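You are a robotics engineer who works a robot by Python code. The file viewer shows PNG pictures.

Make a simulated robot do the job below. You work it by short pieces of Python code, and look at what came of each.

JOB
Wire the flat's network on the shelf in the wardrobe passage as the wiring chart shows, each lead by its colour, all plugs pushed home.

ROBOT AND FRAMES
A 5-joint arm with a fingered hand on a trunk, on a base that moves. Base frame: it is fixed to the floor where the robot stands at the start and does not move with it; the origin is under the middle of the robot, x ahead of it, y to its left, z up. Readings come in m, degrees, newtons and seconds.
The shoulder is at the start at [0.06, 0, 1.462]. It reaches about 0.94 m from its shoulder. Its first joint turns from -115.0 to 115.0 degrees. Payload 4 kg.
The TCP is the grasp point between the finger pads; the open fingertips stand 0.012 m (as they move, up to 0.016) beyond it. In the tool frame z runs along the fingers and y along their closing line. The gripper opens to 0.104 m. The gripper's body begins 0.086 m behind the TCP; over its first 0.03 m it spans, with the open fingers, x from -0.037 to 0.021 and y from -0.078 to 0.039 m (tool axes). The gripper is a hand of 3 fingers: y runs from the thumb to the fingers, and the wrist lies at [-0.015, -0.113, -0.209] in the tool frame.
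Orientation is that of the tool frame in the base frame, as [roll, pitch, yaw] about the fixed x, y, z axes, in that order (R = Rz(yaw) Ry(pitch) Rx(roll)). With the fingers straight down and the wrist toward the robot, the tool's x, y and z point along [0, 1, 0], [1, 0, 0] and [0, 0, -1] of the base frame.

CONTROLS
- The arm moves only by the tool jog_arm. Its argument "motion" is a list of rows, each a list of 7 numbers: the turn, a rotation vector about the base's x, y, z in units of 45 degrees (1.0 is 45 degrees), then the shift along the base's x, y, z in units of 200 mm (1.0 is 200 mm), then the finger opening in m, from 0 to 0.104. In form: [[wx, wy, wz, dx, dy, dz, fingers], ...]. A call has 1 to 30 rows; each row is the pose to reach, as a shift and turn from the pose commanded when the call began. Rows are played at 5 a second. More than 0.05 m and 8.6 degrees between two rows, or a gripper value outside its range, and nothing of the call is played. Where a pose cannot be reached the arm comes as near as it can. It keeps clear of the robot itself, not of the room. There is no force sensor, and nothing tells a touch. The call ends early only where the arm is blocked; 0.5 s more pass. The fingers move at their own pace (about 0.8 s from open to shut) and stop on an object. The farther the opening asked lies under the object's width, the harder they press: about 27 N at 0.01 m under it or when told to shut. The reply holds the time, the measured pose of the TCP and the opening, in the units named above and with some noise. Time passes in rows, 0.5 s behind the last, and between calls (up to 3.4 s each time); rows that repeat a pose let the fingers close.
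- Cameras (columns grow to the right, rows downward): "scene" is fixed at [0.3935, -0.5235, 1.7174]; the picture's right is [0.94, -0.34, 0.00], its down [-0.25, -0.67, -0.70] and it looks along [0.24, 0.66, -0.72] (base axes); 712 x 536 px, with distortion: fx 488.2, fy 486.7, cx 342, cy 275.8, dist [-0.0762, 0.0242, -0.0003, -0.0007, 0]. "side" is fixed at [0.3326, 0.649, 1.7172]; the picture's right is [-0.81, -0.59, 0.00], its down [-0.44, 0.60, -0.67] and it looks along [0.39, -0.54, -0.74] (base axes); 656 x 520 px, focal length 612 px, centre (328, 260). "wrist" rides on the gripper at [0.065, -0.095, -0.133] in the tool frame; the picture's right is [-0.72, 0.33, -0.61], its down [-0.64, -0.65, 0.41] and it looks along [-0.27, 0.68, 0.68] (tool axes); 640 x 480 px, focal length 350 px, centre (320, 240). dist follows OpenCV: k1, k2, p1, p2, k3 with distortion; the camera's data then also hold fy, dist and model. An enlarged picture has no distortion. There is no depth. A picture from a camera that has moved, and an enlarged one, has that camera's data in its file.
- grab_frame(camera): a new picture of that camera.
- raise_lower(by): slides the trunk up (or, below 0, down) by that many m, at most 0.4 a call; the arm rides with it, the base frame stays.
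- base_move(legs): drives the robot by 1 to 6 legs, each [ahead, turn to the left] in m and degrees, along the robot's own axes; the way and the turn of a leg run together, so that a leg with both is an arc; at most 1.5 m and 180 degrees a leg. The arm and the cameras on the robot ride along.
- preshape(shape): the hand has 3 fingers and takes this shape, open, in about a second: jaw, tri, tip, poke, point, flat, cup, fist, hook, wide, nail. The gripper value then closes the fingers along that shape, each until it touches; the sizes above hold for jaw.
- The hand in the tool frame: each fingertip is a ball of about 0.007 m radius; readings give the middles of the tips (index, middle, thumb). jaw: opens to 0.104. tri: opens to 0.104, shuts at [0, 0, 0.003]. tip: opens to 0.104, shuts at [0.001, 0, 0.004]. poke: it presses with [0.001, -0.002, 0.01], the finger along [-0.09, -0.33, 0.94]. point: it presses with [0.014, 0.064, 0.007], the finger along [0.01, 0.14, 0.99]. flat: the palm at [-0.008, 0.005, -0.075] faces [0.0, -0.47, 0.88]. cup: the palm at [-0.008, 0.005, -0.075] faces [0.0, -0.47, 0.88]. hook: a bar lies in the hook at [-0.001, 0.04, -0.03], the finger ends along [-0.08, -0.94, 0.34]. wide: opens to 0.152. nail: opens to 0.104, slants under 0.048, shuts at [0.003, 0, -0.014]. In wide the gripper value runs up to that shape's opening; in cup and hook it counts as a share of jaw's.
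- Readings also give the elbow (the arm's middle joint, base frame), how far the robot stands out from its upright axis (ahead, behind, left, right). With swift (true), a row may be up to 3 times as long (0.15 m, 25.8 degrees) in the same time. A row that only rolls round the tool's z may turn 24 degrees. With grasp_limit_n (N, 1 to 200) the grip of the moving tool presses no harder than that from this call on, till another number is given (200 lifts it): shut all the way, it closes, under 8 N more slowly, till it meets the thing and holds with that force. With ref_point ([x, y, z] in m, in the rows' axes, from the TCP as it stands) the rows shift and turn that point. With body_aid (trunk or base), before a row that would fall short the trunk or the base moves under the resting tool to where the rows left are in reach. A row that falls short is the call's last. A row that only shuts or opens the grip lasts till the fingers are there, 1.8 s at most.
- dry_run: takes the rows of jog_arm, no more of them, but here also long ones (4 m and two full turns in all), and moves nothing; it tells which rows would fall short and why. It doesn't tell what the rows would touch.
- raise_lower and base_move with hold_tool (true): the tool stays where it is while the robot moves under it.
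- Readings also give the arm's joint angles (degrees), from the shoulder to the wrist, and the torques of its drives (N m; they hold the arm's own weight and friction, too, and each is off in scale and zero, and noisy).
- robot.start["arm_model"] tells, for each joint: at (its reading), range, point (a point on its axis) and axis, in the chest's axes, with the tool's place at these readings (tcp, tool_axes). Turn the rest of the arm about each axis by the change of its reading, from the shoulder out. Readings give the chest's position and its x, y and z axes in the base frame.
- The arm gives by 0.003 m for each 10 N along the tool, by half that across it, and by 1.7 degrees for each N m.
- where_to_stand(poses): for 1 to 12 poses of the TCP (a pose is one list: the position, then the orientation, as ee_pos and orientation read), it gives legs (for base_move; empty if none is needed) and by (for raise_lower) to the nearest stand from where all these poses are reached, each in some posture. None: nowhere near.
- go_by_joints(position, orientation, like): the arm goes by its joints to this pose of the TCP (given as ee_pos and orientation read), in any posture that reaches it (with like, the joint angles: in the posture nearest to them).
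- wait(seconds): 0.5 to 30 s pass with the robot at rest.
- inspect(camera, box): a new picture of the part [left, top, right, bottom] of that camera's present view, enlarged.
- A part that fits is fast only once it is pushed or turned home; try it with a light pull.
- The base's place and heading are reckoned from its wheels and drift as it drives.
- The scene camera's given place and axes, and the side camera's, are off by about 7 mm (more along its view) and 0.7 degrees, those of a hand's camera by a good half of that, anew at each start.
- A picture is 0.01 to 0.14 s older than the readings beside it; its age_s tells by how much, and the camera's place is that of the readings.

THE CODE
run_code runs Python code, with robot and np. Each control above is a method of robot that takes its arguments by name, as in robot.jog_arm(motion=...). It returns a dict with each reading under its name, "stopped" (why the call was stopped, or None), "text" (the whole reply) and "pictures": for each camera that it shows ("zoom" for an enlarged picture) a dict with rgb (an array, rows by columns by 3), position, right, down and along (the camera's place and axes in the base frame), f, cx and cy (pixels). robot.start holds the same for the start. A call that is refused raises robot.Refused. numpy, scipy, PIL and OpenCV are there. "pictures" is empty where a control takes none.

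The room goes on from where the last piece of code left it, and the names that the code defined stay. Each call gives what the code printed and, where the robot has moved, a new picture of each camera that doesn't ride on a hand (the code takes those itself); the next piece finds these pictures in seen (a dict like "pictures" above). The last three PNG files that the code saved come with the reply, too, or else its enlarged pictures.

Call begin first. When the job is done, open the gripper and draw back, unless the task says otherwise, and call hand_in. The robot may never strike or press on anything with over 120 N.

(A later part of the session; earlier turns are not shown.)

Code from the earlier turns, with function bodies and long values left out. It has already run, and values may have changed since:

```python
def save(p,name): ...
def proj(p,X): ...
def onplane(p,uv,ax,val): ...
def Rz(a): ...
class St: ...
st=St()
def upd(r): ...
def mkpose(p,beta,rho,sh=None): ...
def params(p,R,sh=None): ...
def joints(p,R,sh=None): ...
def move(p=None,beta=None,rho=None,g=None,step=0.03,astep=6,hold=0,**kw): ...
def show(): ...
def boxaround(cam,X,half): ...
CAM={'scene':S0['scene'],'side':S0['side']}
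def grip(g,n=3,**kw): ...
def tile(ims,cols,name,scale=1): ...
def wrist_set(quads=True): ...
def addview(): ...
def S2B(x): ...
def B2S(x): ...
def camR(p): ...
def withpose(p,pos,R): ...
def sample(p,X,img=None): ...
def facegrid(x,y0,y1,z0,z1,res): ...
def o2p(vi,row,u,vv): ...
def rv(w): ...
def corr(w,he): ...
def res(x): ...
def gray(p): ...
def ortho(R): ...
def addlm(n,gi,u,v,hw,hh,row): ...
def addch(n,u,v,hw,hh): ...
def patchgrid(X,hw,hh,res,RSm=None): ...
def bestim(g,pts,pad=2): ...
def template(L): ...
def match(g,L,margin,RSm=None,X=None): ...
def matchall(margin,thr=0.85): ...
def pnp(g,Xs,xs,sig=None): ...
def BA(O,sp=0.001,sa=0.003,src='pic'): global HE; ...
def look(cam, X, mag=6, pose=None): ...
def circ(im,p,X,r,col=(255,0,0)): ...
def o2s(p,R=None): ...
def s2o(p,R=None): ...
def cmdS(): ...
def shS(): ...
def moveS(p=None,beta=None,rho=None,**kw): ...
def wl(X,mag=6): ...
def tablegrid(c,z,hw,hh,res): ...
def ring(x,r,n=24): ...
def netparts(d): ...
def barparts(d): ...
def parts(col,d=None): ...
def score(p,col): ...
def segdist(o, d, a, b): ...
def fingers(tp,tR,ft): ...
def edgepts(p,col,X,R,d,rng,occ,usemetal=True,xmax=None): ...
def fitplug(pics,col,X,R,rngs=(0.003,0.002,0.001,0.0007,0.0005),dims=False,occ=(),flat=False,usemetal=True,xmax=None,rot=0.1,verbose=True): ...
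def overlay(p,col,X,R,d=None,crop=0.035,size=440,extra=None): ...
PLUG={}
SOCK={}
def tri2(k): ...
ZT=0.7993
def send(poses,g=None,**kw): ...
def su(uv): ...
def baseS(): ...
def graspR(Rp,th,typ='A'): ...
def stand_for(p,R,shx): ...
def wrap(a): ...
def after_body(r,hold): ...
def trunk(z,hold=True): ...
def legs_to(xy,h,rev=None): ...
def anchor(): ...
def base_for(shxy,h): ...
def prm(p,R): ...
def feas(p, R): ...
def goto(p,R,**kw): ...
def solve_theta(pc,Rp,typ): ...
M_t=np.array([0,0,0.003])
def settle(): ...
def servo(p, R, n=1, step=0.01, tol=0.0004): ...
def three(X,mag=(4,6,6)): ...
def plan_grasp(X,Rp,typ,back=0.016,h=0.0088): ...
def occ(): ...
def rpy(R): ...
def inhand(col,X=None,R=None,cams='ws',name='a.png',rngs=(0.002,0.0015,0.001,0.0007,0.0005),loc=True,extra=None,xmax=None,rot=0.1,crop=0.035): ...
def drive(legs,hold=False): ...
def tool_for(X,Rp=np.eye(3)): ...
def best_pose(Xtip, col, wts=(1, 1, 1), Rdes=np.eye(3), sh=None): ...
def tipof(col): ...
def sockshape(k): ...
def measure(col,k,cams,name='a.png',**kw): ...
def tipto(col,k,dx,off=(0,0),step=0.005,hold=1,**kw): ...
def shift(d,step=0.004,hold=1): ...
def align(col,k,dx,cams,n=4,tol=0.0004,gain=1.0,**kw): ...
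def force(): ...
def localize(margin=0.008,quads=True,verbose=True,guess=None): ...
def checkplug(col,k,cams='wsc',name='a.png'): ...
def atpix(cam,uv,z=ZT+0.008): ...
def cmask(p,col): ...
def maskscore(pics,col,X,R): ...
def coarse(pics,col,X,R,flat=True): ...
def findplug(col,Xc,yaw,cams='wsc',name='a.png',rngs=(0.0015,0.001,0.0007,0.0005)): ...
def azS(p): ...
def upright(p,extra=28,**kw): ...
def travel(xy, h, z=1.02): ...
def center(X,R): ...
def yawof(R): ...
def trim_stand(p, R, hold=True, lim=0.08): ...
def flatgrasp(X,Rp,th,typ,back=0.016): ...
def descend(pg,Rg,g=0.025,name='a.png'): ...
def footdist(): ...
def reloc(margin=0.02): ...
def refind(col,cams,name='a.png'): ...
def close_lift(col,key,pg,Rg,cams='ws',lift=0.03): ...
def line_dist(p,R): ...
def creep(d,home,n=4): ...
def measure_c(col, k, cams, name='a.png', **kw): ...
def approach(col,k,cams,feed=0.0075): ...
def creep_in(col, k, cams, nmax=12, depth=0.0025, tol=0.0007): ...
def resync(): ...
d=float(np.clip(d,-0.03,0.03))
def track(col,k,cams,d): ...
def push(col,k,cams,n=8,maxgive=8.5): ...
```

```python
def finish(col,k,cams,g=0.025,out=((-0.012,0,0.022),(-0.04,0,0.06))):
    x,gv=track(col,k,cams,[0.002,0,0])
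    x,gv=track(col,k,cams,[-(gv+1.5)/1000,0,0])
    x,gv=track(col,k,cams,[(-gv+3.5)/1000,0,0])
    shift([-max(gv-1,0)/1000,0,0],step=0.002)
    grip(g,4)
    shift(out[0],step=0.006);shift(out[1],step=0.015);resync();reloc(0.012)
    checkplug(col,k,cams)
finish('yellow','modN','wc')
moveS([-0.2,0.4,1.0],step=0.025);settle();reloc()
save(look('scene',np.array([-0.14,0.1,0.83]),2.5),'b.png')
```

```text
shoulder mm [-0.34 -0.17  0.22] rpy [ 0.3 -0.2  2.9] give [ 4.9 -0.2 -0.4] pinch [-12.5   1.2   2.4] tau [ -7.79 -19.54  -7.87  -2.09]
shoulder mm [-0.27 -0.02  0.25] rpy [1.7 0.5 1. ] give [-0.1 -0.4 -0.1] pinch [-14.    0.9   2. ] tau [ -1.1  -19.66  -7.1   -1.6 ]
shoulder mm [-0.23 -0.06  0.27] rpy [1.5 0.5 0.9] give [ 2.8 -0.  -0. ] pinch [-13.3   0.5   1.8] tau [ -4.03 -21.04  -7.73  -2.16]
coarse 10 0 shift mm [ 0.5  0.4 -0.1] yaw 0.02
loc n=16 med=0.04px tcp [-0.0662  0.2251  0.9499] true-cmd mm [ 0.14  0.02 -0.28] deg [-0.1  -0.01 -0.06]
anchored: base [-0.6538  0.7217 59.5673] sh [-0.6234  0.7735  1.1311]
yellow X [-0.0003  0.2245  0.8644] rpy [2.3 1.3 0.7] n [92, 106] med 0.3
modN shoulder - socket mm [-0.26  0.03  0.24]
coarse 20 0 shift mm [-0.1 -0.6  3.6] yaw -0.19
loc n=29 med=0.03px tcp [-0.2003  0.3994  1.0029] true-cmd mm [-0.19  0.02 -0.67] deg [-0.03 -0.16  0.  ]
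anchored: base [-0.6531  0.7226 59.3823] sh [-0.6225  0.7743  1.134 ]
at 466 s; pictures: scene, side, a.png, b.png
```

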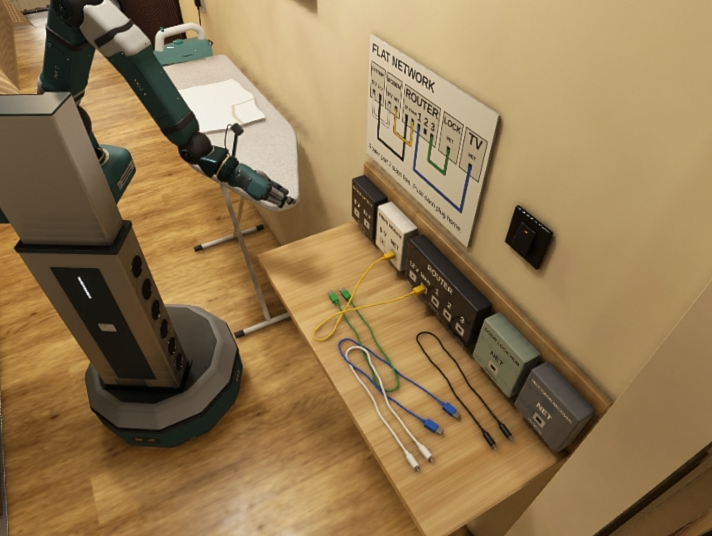

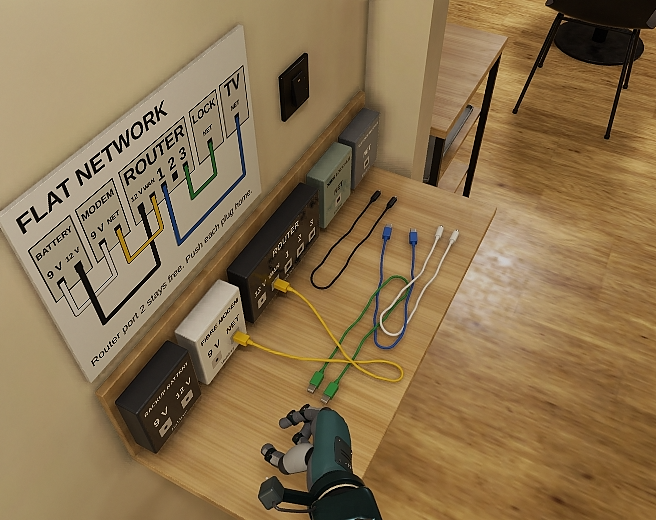

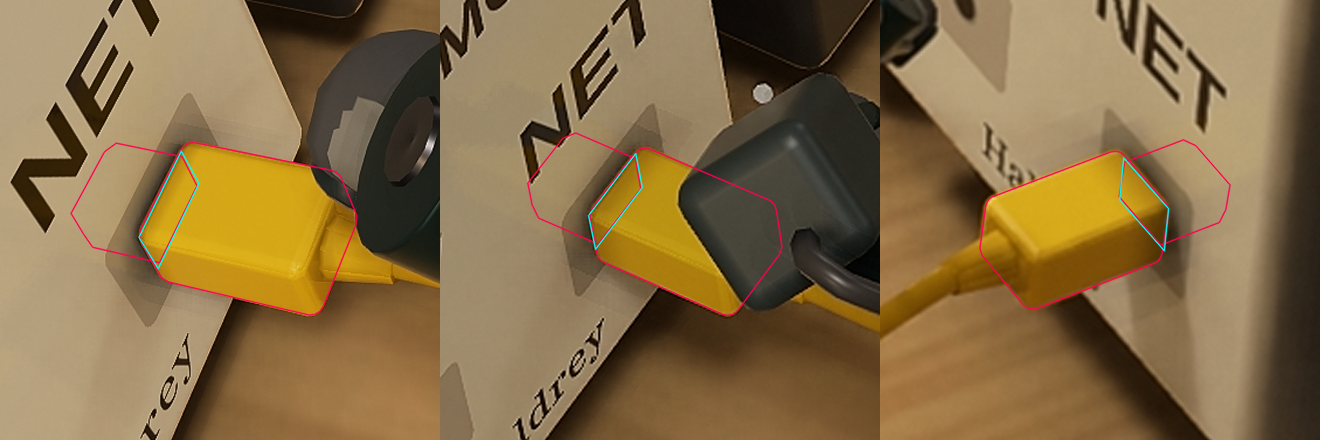

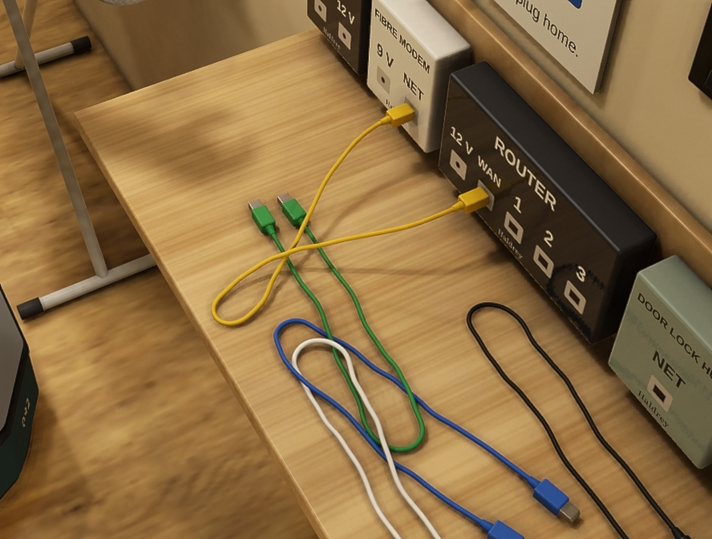

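```python
trunk(1.22,False);moveS([-0.2,0.5,1.08])
b=baseS();upright([b[0]+0.5,b[1]-0.1,1.05])
drive([[-0.08,0]],False);print('foot',footdist())
travel([-0.68,-0.19],-90)
upright([-0.2,-0.2,1.0]);resync();reloc()
PLUG['wh1']=findplug('white',center(*PLUG['wh1']),yawof(PLUG['wh1'][1]),'sc')
PLUG['wh2']=findplug('white',center(*PLUG['wh2']),yawof(PLUG['wh2'][1]),'sc','b.png')
```

```text
base [-0.694   0.6536 59.3823] sh [-0.6635  0.7052  1.2218]
foot 0.39632250912791184
base [-0.6942  0.6535 91.076 ] sh [-0.6954  0.7135  1.2217]
base [-0.6707 -0.1889 91.629 ] sh [-0.6724 -0.1289  1.2211]
BODY t: 486.3
ee_pos: [0.6689, -0.2355, 1.0203]
orientation: [-143.0, 0.0, 64.8]
width: 0.0257
shape: tip
fingertips: [[0.0011, 0.0194, 0.004], [-0.009, -0.0041, -0.0468], [0.0002, -0.0212, 0.0027]]
joint angles: [110.1, 39.8, 0.0, 90.1, 0.0, 50.1, 16.5]
joint torques: [-0.54, -14.26, 0.37, -4.69, -0.02, 0.04, -0.04]
elbow: [0.4028, -0.2194, 1.4566]
trunk travel left (down, up): [-0.732, 0.258]
robot x, y, heading: [0.1692, -0.2423, 101.5]
stands out: [0.286, 0.286, 0.326, 0.568]
chest position: [0.1713, -0.2411, 1.2194]
chest axes: [[-0.1972, 0.9804, 0.0], [-0.9804, -0.1972, 0.0001], [0.0001, 0.0, 1.0]]
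cut short: leg 1
base [-0.6697 -0.1892 95.4537] sh [-0.6754 -0.1295  1.2222]
coarse 4 1.5 shift mm [ 3.2 -1.6 -2.1] yaw 0.16
loc n=5 med=0.02px tcp [-0.1968 -0.202   0.9972] true-cmd mm [ 0.03 -0.48 -0.73] deg [ 0.07 -0.11  0.04]
anchored: base [-0.6663 -0.1935 95.7243] sh [-0.6723 -0.1338  1.2187]
  coarse score 0.97 [-1.3 -2.5 -0.5]
white X [-0.2035 -0.2364  0.8056] rpy [ -0.    0.1 -83.6] n [88, 12, 100, 20] med 0.32
  coarse score 0.98 [-0.2 -0.1 -0.1]
white X [-0.2364 -0.2393  0.8057] rpy [  0.    0.5 -88.8] n [89, 11, 99, 21] med 0.18
at 488 s; pictures: scene, side, a.png, b.png
```

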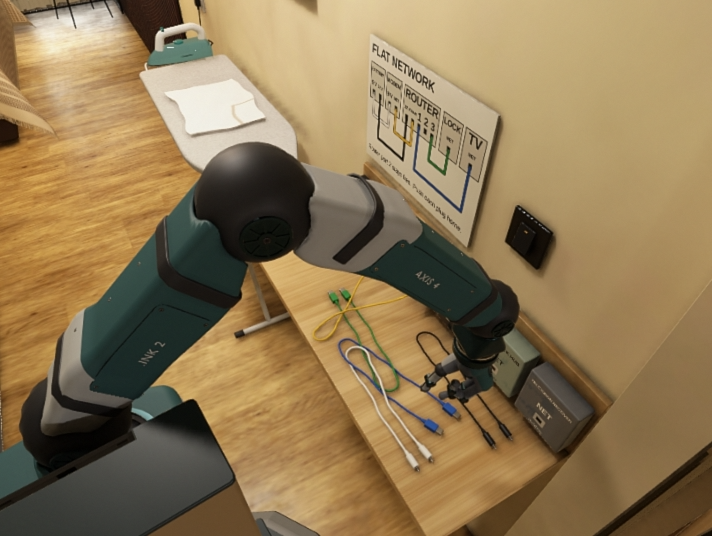

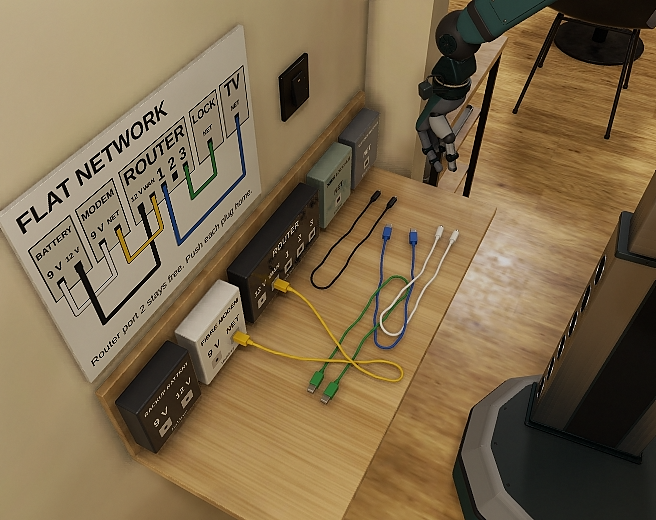

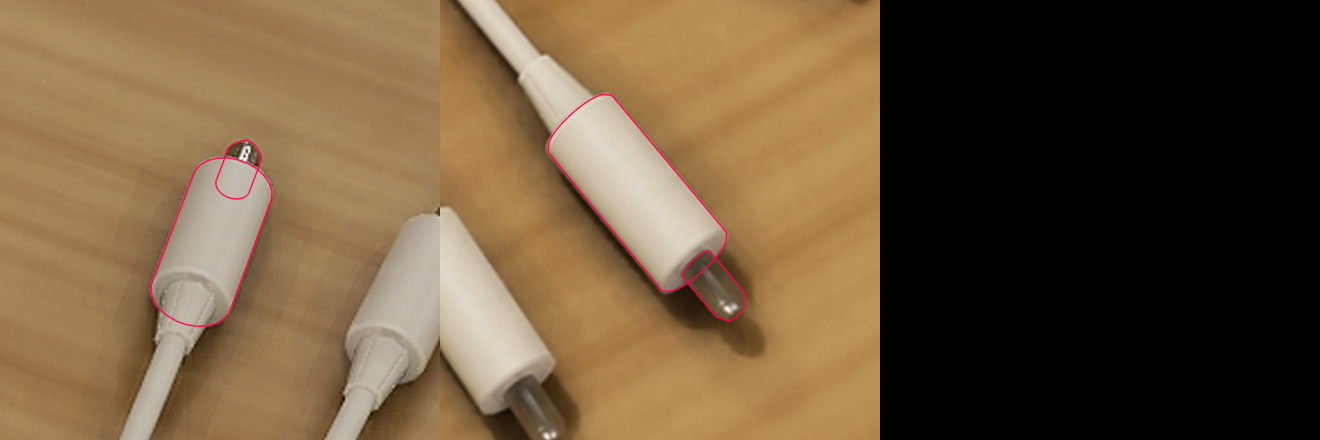

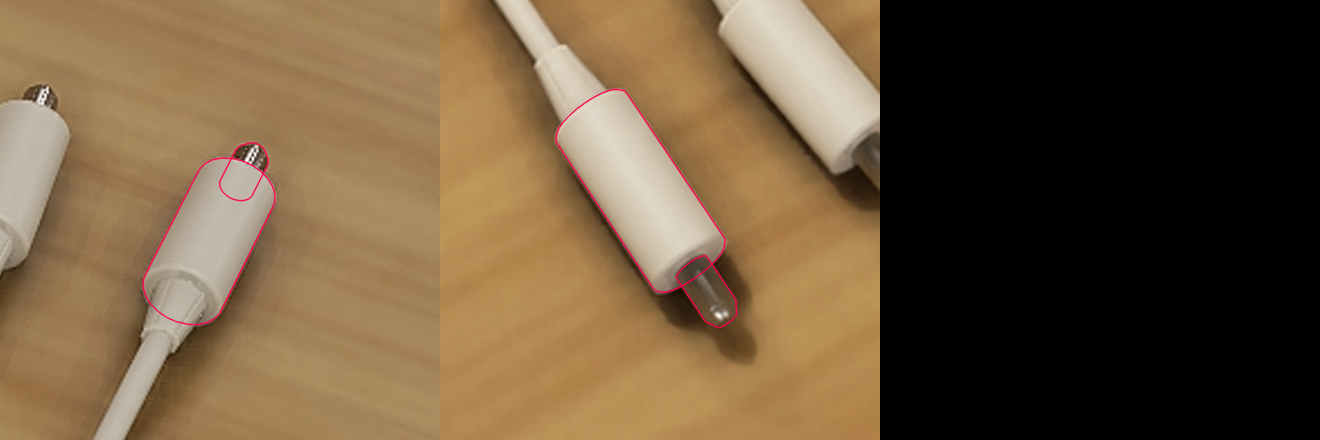

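```python
def turn_to(h,hold=True):
    d=h-baseS()[2]
    drive([[0,d/2],[0,d/2]] if abs(d)>170 else [[0,d]],hold)
def travel(xy,h,z=1.02,rev=None):
    b=baseS();upright([b[0]+0.48,b[1]-0.02,z])
    L=legs_to(xy,None,rev);h1=b[2]+L[0][1];h1=wrap(h1)
    if abs(h1)>102:L=legs_to(xy,None,L[1][0]>0);h1=wrap(b[2]+L[0][1])
    turn_to(h1);drive([L[1]],False);turn_to(h)
turn_to(-90);resync();reloc()
upd(robot.preshape(shape='tri'));st.g=0.104
pg,Rg=plan_grasp(*PLUG['wh1'],'B',back=0.013,h=0.0085)
grip(0.02,6);print(st.r['fingertips'],st.w)
goto(pg+[0,0,0.08],Rg);servo(pg+[0,0,0.03],Rg,0,step=0.02);servo(pg+[0,0,0.008],Rg,0,step=0.006)
tile(three(pg),3,'a.png',0.65)
```

```text
base [ -0.6661  -0.1932 -82.9284] sh [-0.6587 -0.2528  1.2187]
coarse 4 0 shift mm [0.9 3.1 0.3] yaw 0.26
loc n=7 med=0.02px tcp [-0.1966 -0.1755  0.9967] true-cmd mm [-0.19 -0.49 -0.14] deg [ 0.1  -0.07  0.09]
anchored: base [ -0.6654  -0.1935 -86.49  ] sh [-0.6617 -0.2534  1.2188]
theta 3.1 joints [ 11.49 -26.66 110.28 -30.74  -5.21   0.4 ]
[[0.009, 0.0165, 0.0038], [-0.0091, 0.0171, 0.004], [-0.0003, -0.0173, 0.0036]] 0.0193
localize failed 2
localize failed 2
servo err mm [-0.03  0.17 -0.2 ] deg [-0.03 -0.15 -0.06]
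at 522 s; pictures: scene, side, a.png
```

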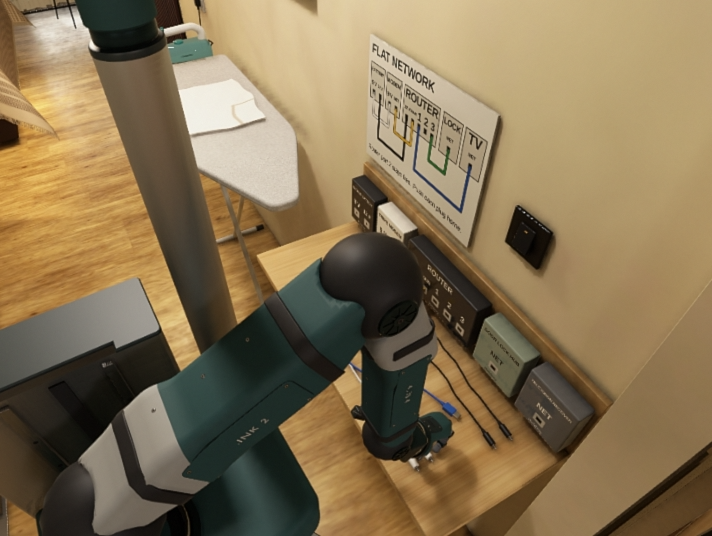

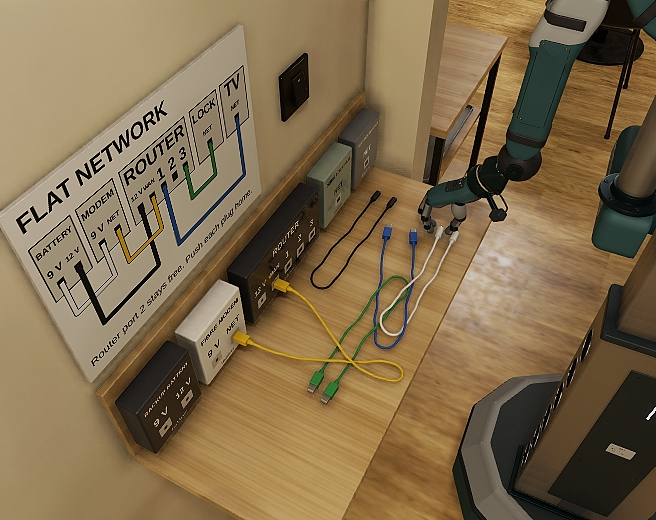

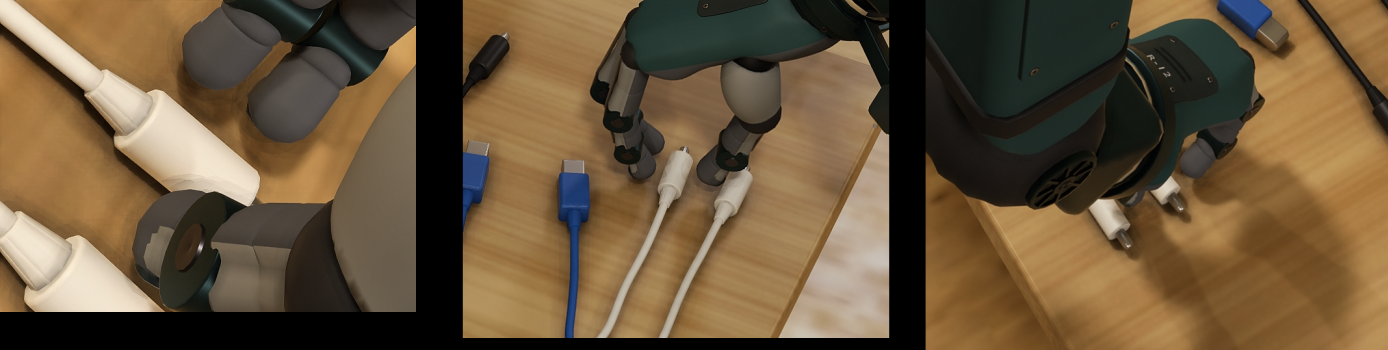

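```python
st.typ='B'
servo(pg+[0,0,0.0005],Rg,0,step=0.004)
for lim in [5,15,200]:grip(0.0,4,grasp_limit_n=lim);print(lim,st.w,st.r['fingertips'])
inhand('white',*PLUG['wh1'],cams='ws',name=None)
moveS(cmdS()[0]+[0,0,0.03],step=0.008,hold=1);inhand('white',cams='ws',name='a.png');print(st.r['fingertips'])
```

```text
localize failed 2
localize failed 2
5 0.0091 [[0.0092, 0.0109, 0.0045], [-0.0096, 0.0112, 0.0039], [-0.0001, -0.0131, 0.0035]]
15 0.0083 [[0.0092, 0.0109, 0.0045], [-0.009, 0.0091, 0.0039], [0.0001, -0.0117, 0.0011]]
200 0.0067 [[0.0073, 0.01, 0.0036], [-0.0099, 0.0096, 0.0033], [-0.0003, -0.0099, 0.002]]
localize failed 2
localize failed 2
white X [-0.2037 -0.2376  0.8046] rpy [ -0.   -1.2 -84.4] n [27, 0, 24, 12] med 0.85
  pinch in plug frame mm [-14.1   0.2   4. ] a_tool [-0.999 -0.014  0.035] b_tool [-0.014  1.     0.001] w 0.0067
localize failed 2
localize failed 2
white X [-0.2046 -0.2388  0.8356] rpy [ -0.2   1.2 -75.2] n [0, 0, 5, 2] med 0.06
  pinch in plug frame mm [-15.    3.6   2.4] a_tool [-0.987  0.145  0.075] b_tool [ 0.145  0.989 -0.004] w 0.0
[[0.0089, 0.0033, 0.0039], [-0.009, 0.0041, 0.0032], [0.0003, -0.004, 0.0019]]
at 528 s; pictures: scene, side, a.png
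```

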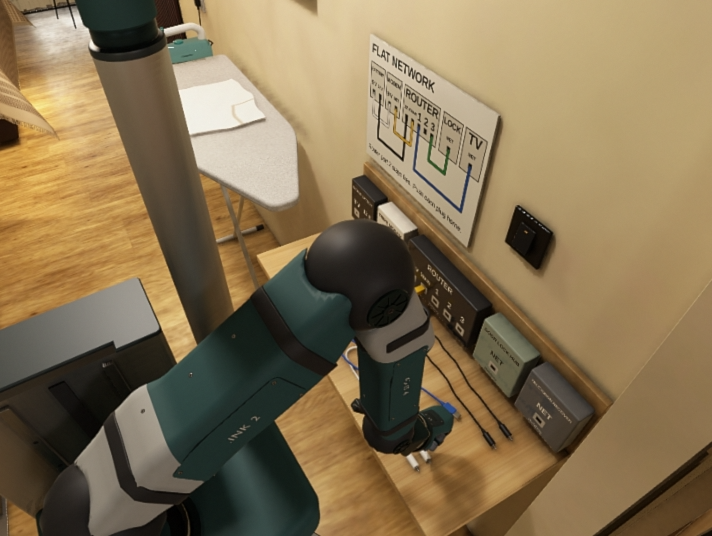

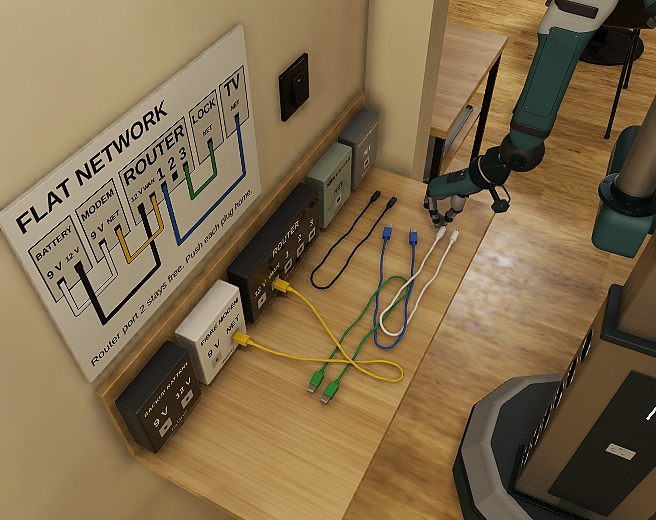

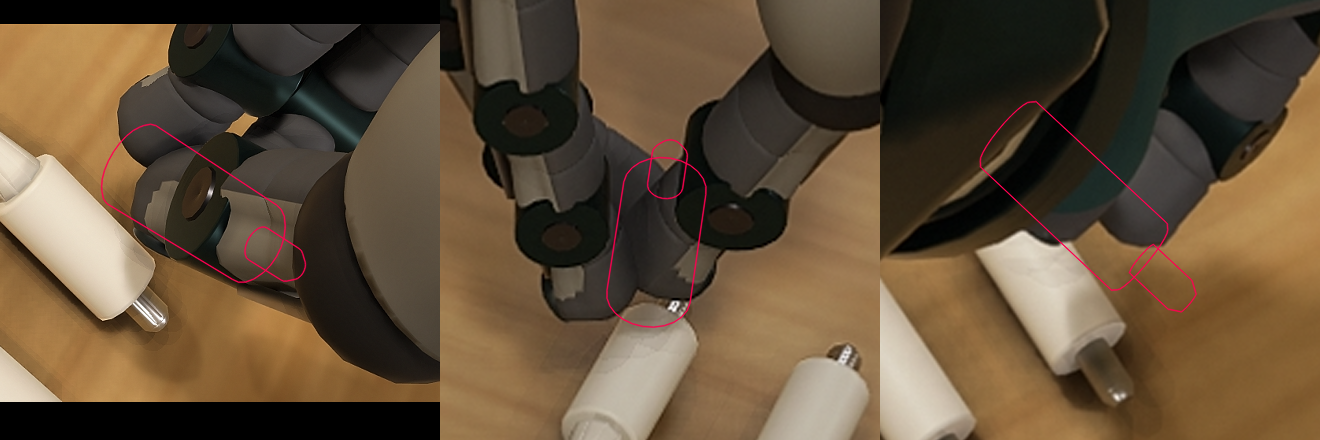

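```python
grip(0.02,5);shift([0,0,0.03],step=0.015)
PLUG['wh1']=findplug('white',center(*PLUG['wh1']),yawof(PLUG['wh1'][1]),'s',None)
X,R=PLUG['wh1'];X=onplane(CAM['side'],proj(CAM['side'],X),2,ZT+0.0064);PLUG['wh1']=(X,Rz(yawof(R)));print(X)
pg,Rg=plan_grasp(*PLUG['wh1'],'B',back=0.013,h=0.0065)
goto(pg+[0,0,0.012],Rg,step=0.012,hold=1);settle();print(st.tau)
goto(pg,Rg,step=0.004,hold=1);settle();show();print(st.r['fingertips'])
for lim in [4,10]:grip(0.0,4,grasp_limit_n=lim);print(lim,st.w,st.r['fingertips'])
moveS(cmdS()[0]+[0,0,0.03],step=0.008,hold=1);print(st.w,st.r['fingertips']);inhand('white',PLUG['wh1'][0]+[0,0,0.028],PLUG['wh1'][1],cams='ws',name='a.png',rngs=(0.003,0.002,0.001,0.0007));
```

```text
coarse score 1.02 [-5.1 -1.5 -2.4]
white X [-0.2077 -0.2413  0.8023] rpy [  0.   -0.8 -90.6] n [91, 12] med 0.35
[-0.2085 -0.238   0.8057]
theta -1.6 joints [ 10.72 -26.1  110.63 -31.56   2.63   0.4 ]
[ -0.12 -12.58   0.08  -0.77   0.01  -0.6   -0.02]
t 534.4 p [ 0.6282 -0.1977  0.8122] cmd-p mm [-0.5668 -1.3349 -2.597 ] dR [ 0.21 -0.07 -0.19] w 0.0209 q [-88.1  56.5 123.4 -36.9   2.5] tau [  0.21 -11.03  -0.51  -0.18   0.03] base [  0.17    -0.2391 -77.3   ] sh [ 0.184  -0.2999  1.2201]
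[[0.009, 0.0167, 0.0042], [-0.0088, 0.0182, 0.0032], [-0.0001, -0.0166, 0.0026]]
4 0.0077 [[0.0079, 0.0097, 0.0045], [-0.009, 0.0098, 0.004], [0.0004, -0.0144, 0.0031]]
10 0.0071 [[0.0096, 0.0096, 0.0033], [-0.0092, 0.0092, 0.0026], [0.0001, -0.0131, 0.0028]]
0.007 [[0.0088, 0.0104, 0.0038], [-0.009, 0.0103, 0.0042], [0.0001, -0.0131, 0.0028]]
white X [-0.2111 -0.237   0.8338] rpy [  0.    1.8 -89. ] n [43, 0, 28, 9] med 0.39
  pinch in plug frame mm [-13.5   1.8   2.6] a_tool [-1.     0.022  0.005] b_tool [ 0.022  1.    -0.   ] w 0.007
at 538 s; pictures: scene, side, a.png
```

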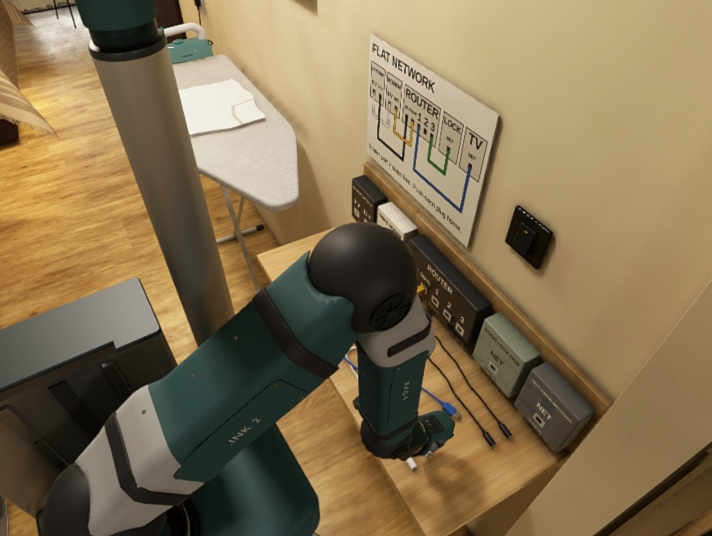

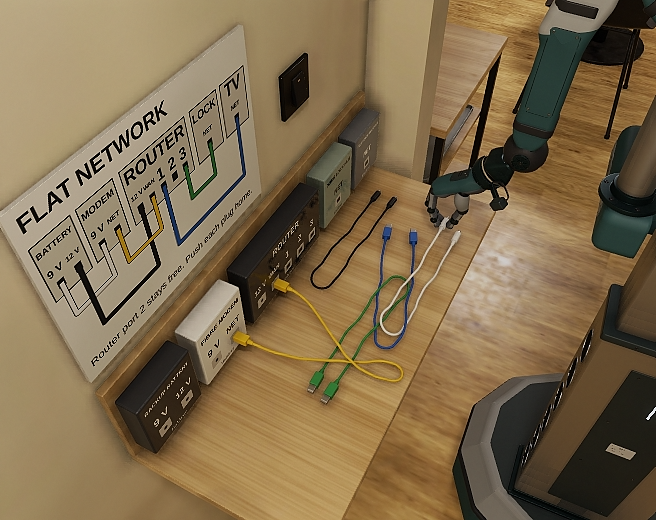

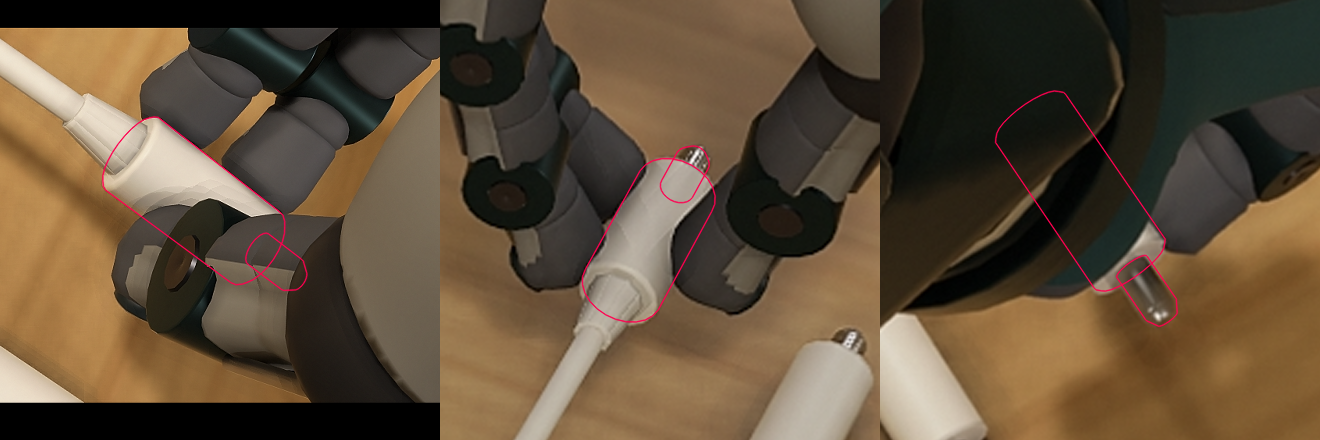

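```python
for i in range(3):
    upd(robot.wait(seconds=6));inhand('white',cams='ws',name='a.png');print(st.hX*1000)
```

```text
white X [-0.2119 -0.2369  0.834 ] rpy [  0.   -3.1 -91.2] n [35, 0, 39, 5] med 0.37
  pinch in plug frame mm [-13.2   1.9   3.1] a_tool [-0.997 -0.016 -0.081] b_tool [-0.016  1.    -0.002] w 0.0063
[-13.3559  -2.1044   5.0771]
white X [-0.2117 -0.2369  0.8335] rpy [  0.    3.1 -87.2] n [43, 0, 27, 8] med 0.39
  pinch in plug frame mm [-13.3   2.6   2.2] a_tool [-0.998  0.054  0.026] b_tool [ 0.055  0.999 -0.001] w 0.0063
[-13.369   -1.9143   5.5469]
white X [-0.2118 -0.2367  0.8334] rpy [ -0.    2.4 -88.4] n [40, 0, 27, 8] med 0.33
  pinch in plug frame mm [-13.2   2.5   2.4] a_tool [-0.999  0.032  0.014] b_tool [0.032 0.999 0.   ] w 0.0068
[-13.1954  -2.0423   5.63  ]
at 556 s; pictures: scene, side, a.png
```

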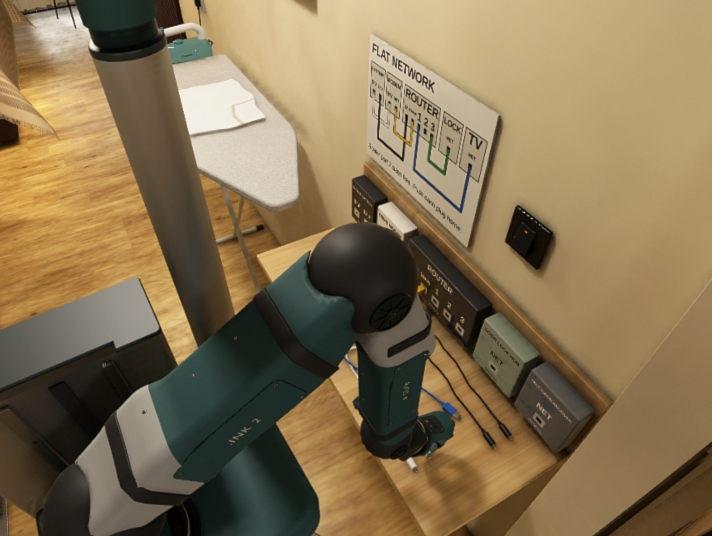

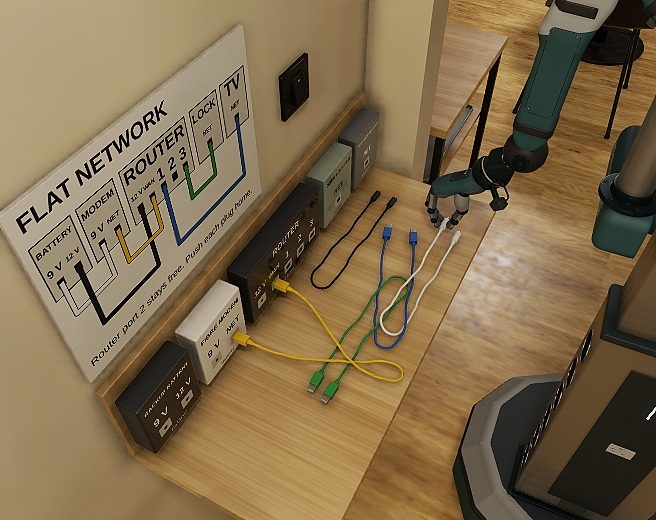

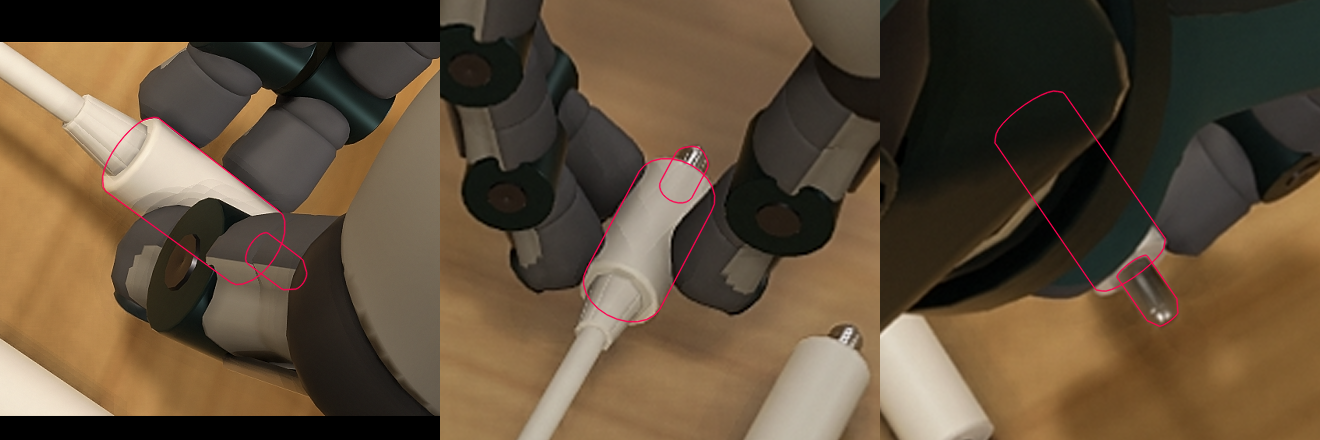

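```python
def overview(name='a.png',c=(-0.15,0.05,0.86),m=1.7):tile([look('side',np.array(c),m),look('scene',np.array(c),m*1.15)],2,name)
moveS([-0.2,-0.2,0.9],52,-20,step=0.015,astep=5)
moveS([-0.18,-0.12,1.0],48,-65,step=0.015,astep=5)
moveS([-0.16,-0.08,1.09],42,-90,step=0.015,astep=5);settle();show()
overview()
```

```text
STOP t: 559.7
ee_pos: [0.638, -0.1015, 0.9862]
orientation: [-167.4, 34.1, 167.0]
width: 0.0068
shape: tri
fingertips: [[0.0097, 0.0091, 0.0037], [-0.0093, 0.0094, 0.004], [0.0001, -0.0131, 0.0028]]
joint angles: [-103.3, 28.7, 0.0, 129.3, 0.0, -19.1, -58.6]
joint torques: [-0.34, -11.34, -0.27, -3.81, -0.03, -0.63, 0.08]
elbow: [0.3612, -0.2118, 1.4965]
out of reach, approached as far as the arm can: row 9 (row 9: the arm would meet the robot's body; short by 0.005 m and 2.0 degrees)
joints allow a turn about the tool's z of: [0.0, 0.0]
trunk travel left (down, up): [-0.732, 0.258]
robot x, y, heading: [0.17, -0.2392, -77.3]
stands out: [0.286, 0.286, 0.516, 0.326]
chest position: [0.1712, -0.2415, 1.2201]
chest axes: [[0.2206, -0.9754, 0.0], [0.9754, 0.2206, -0.0004], [0.0004, 0.0001, 1.0]]
Traceback (most recent call last):
  File "code70", line 3, in <module>
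    moveS([-0.18,-0.12,1.0],48,-65,step=0.015,astep=5)
    ~~~~~^^^^^^^^^^^^^^^^^^^^^^^^^^^^^^^^^^^^^^^^^^^^^
  File "code17", line 16, in moveS
    def moveS(p=None,beta=None,rho=None,**kw):return move(None if p is None else s2o(p),beta,rho,**kw)
                                                     ~~~~^^^^^^^^^^^^^^^^^^^^^^^^^^^^^^^^^^^^^^^^^^^^^
  File "code6", line 72, in move
    return send(L+[L[-1]]*hold,g,**kw)
  File "code22", line 4, in send
    if not st.ok:raise Exception('move stopped')
                 ^^^^^^^^^^^^^^^^^^^^^^^^^^^^^^^
Exception: move stopped
at 560 s; pictures: scene, side
```

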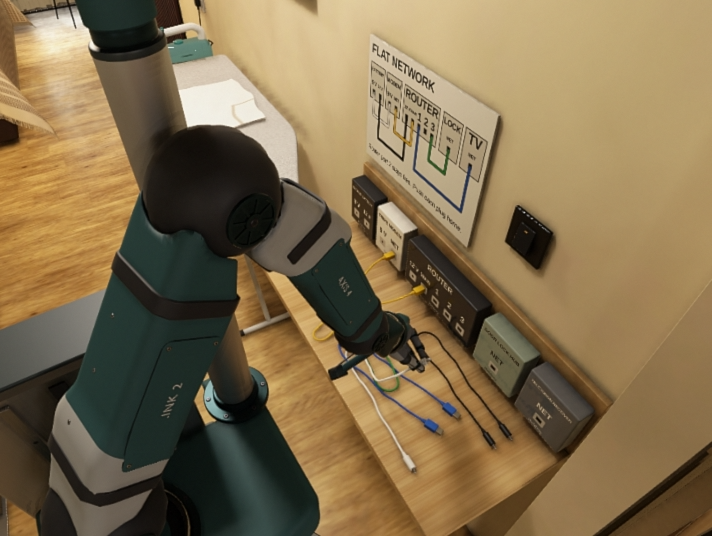

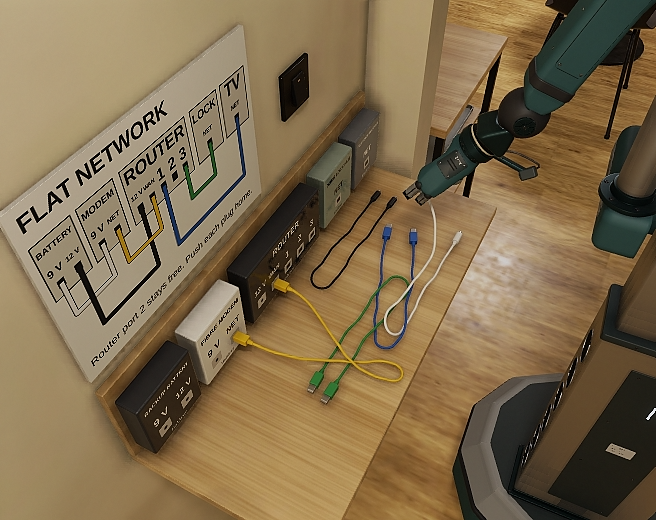

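```python
resync()
moveS([-0.17,-0.2,1.02],46,-75,step=0.015,astep=5)
drive([[-0.14,0]]);resync()
moveS([-0.15,-0.06,1.11],42,-90,step=0.015,astep=5);settle();show()
overview()
```

```text
base [ -0.6743  -0.054  -86.6361] sh [-0.6707 -0.1139  1.2178]
t 566.8 p [ 0.6593 -0.0242  1.1133] cmd-p mm [ 0.2483  0.2877 -0.748 ] dR [0.03 0.12 0.15] w 0.0059 q [-96.4  13.2 129.5 -10.8 -89.9] tau [ 0.15 -9.03 -4.36 -0.78  0.02] base [  0.1421  -0.0998 -77.6   ] sh [ 0.1529 -0.1629  1.2187]
at 567 s; pictures: scene, side, a.png
```

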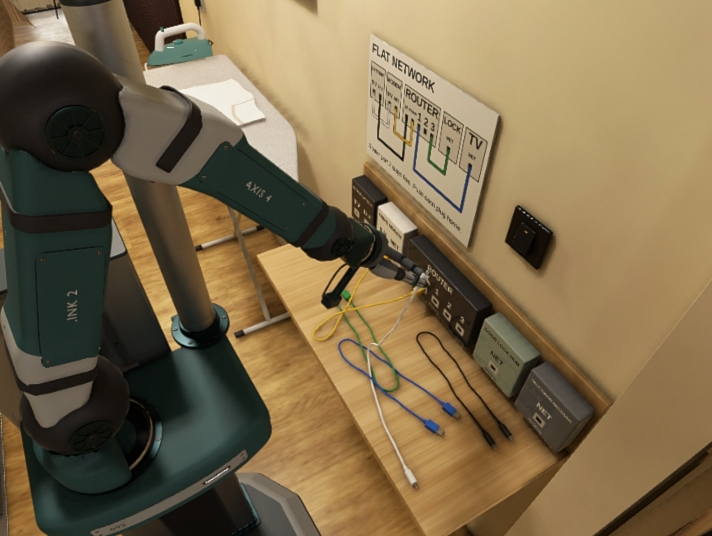

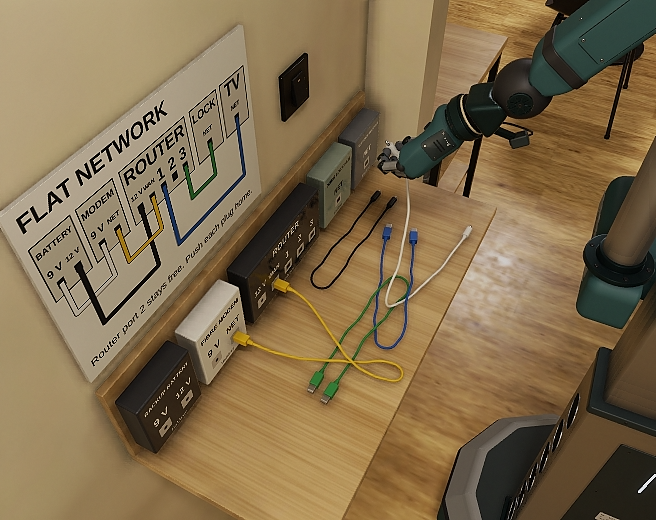

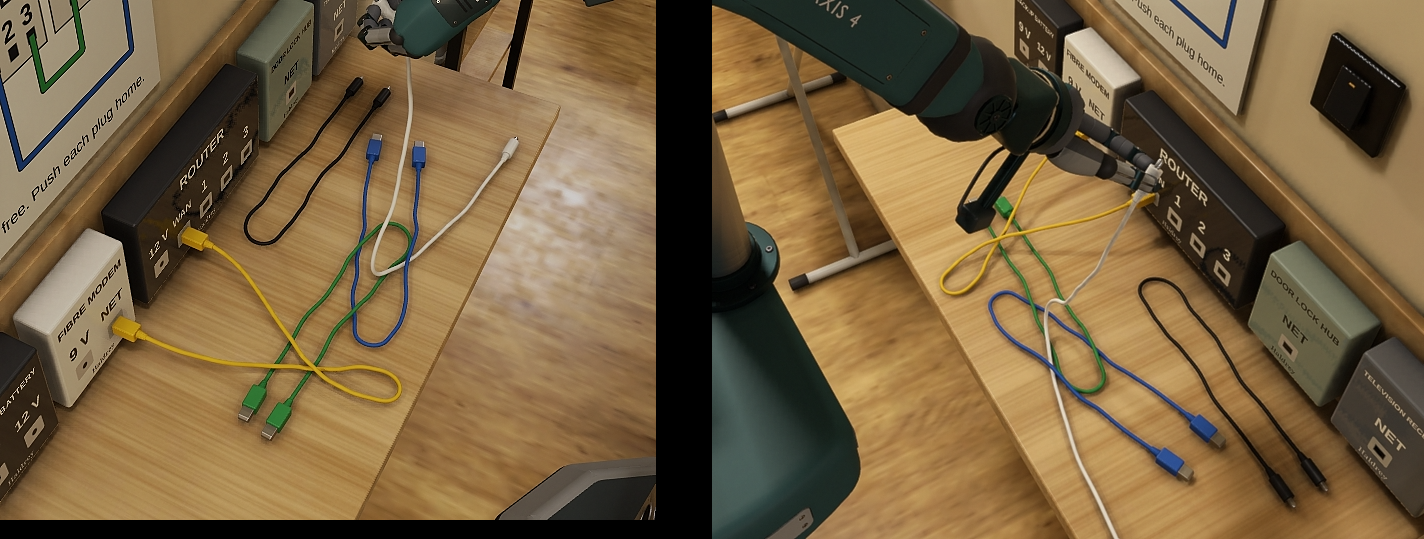

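```python
drive([[-0.2,0]]);resync();overview('b.png')
drive([[-0.13,0]]);resync();show();overview()
```

```text
base [ -0.6865   0.1375 -86.7395] sh [-0.6831  0.0776  1.2166]
base [ -0.6939   0.2724 -86.6892] sh [-0.6904  0.2125  1.216 ]
t 571.8 p [0.5889 0.2924 1.113 ] cmd-p mm [0. 0. 0.] dR [0.02 0.01 0.01] w 0.0061 q [-96.4  13.2 129.5 -10.8 -89.9] tau [ 0.01 -8.93 -4.76 -0.82 -0.04] base [  0.0664   0.2141 -77.5   ] sh [0.0836 0.1554 1.2202]
at 572 s; pictures: scene, side, b.png, a.png
```

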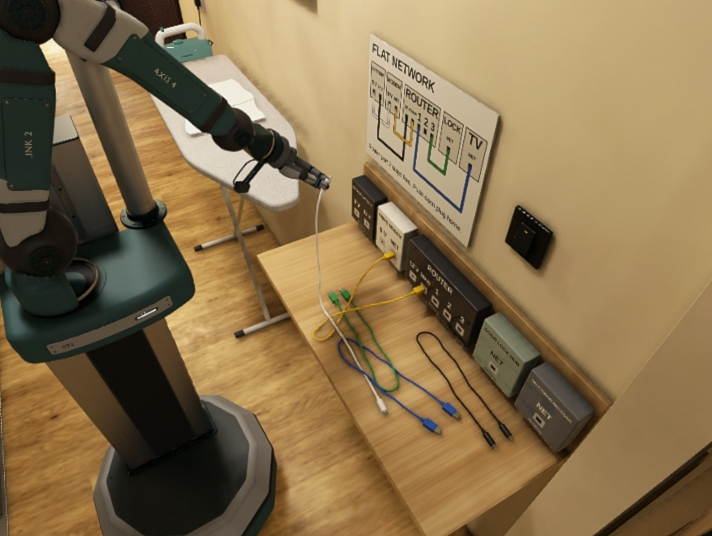

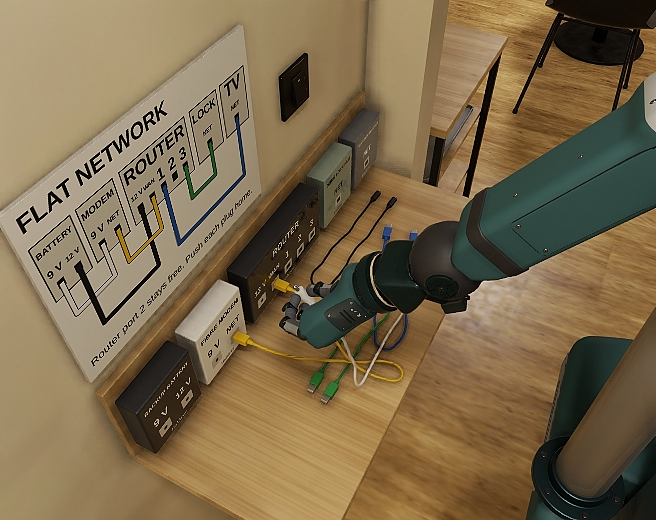

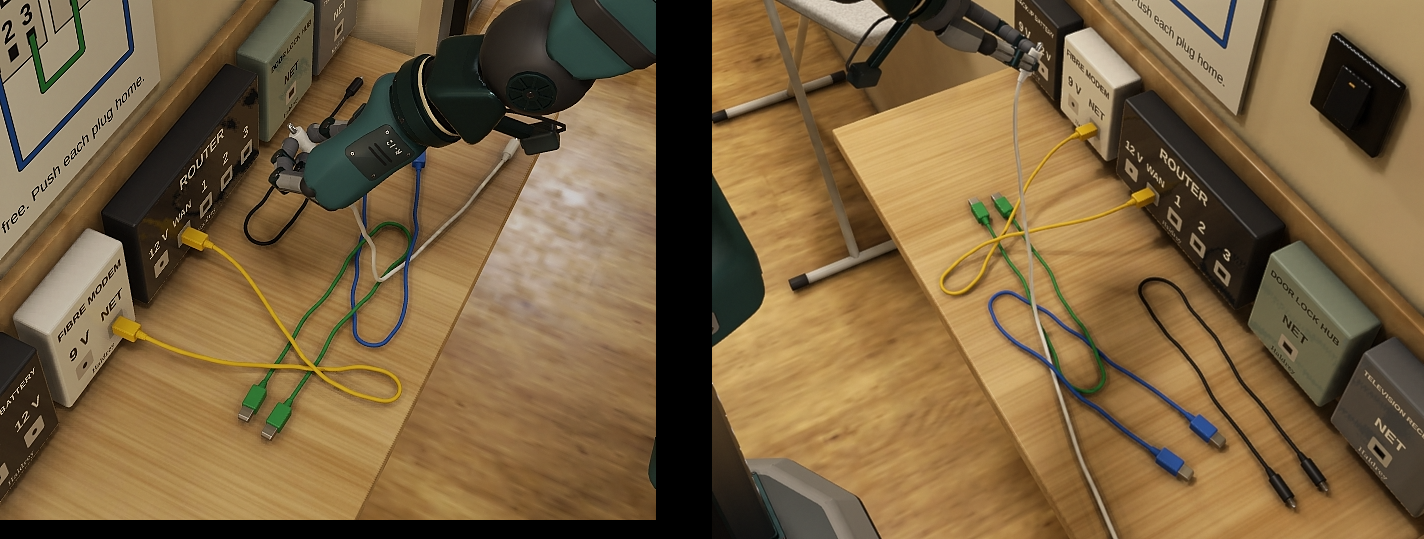

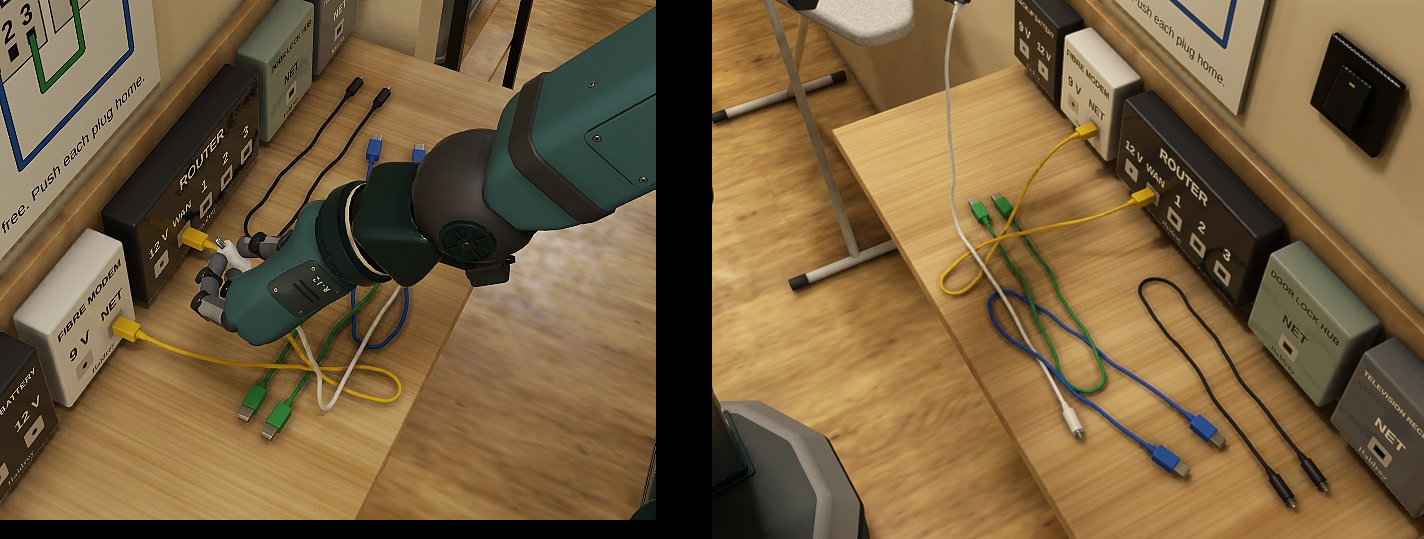

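```python
trunk(1.30,False);overview('b.png')
trunk(1.38,False);overview('a.png')
```

```text
at 576 s; pictures: scene, side, b.png, a.png
```

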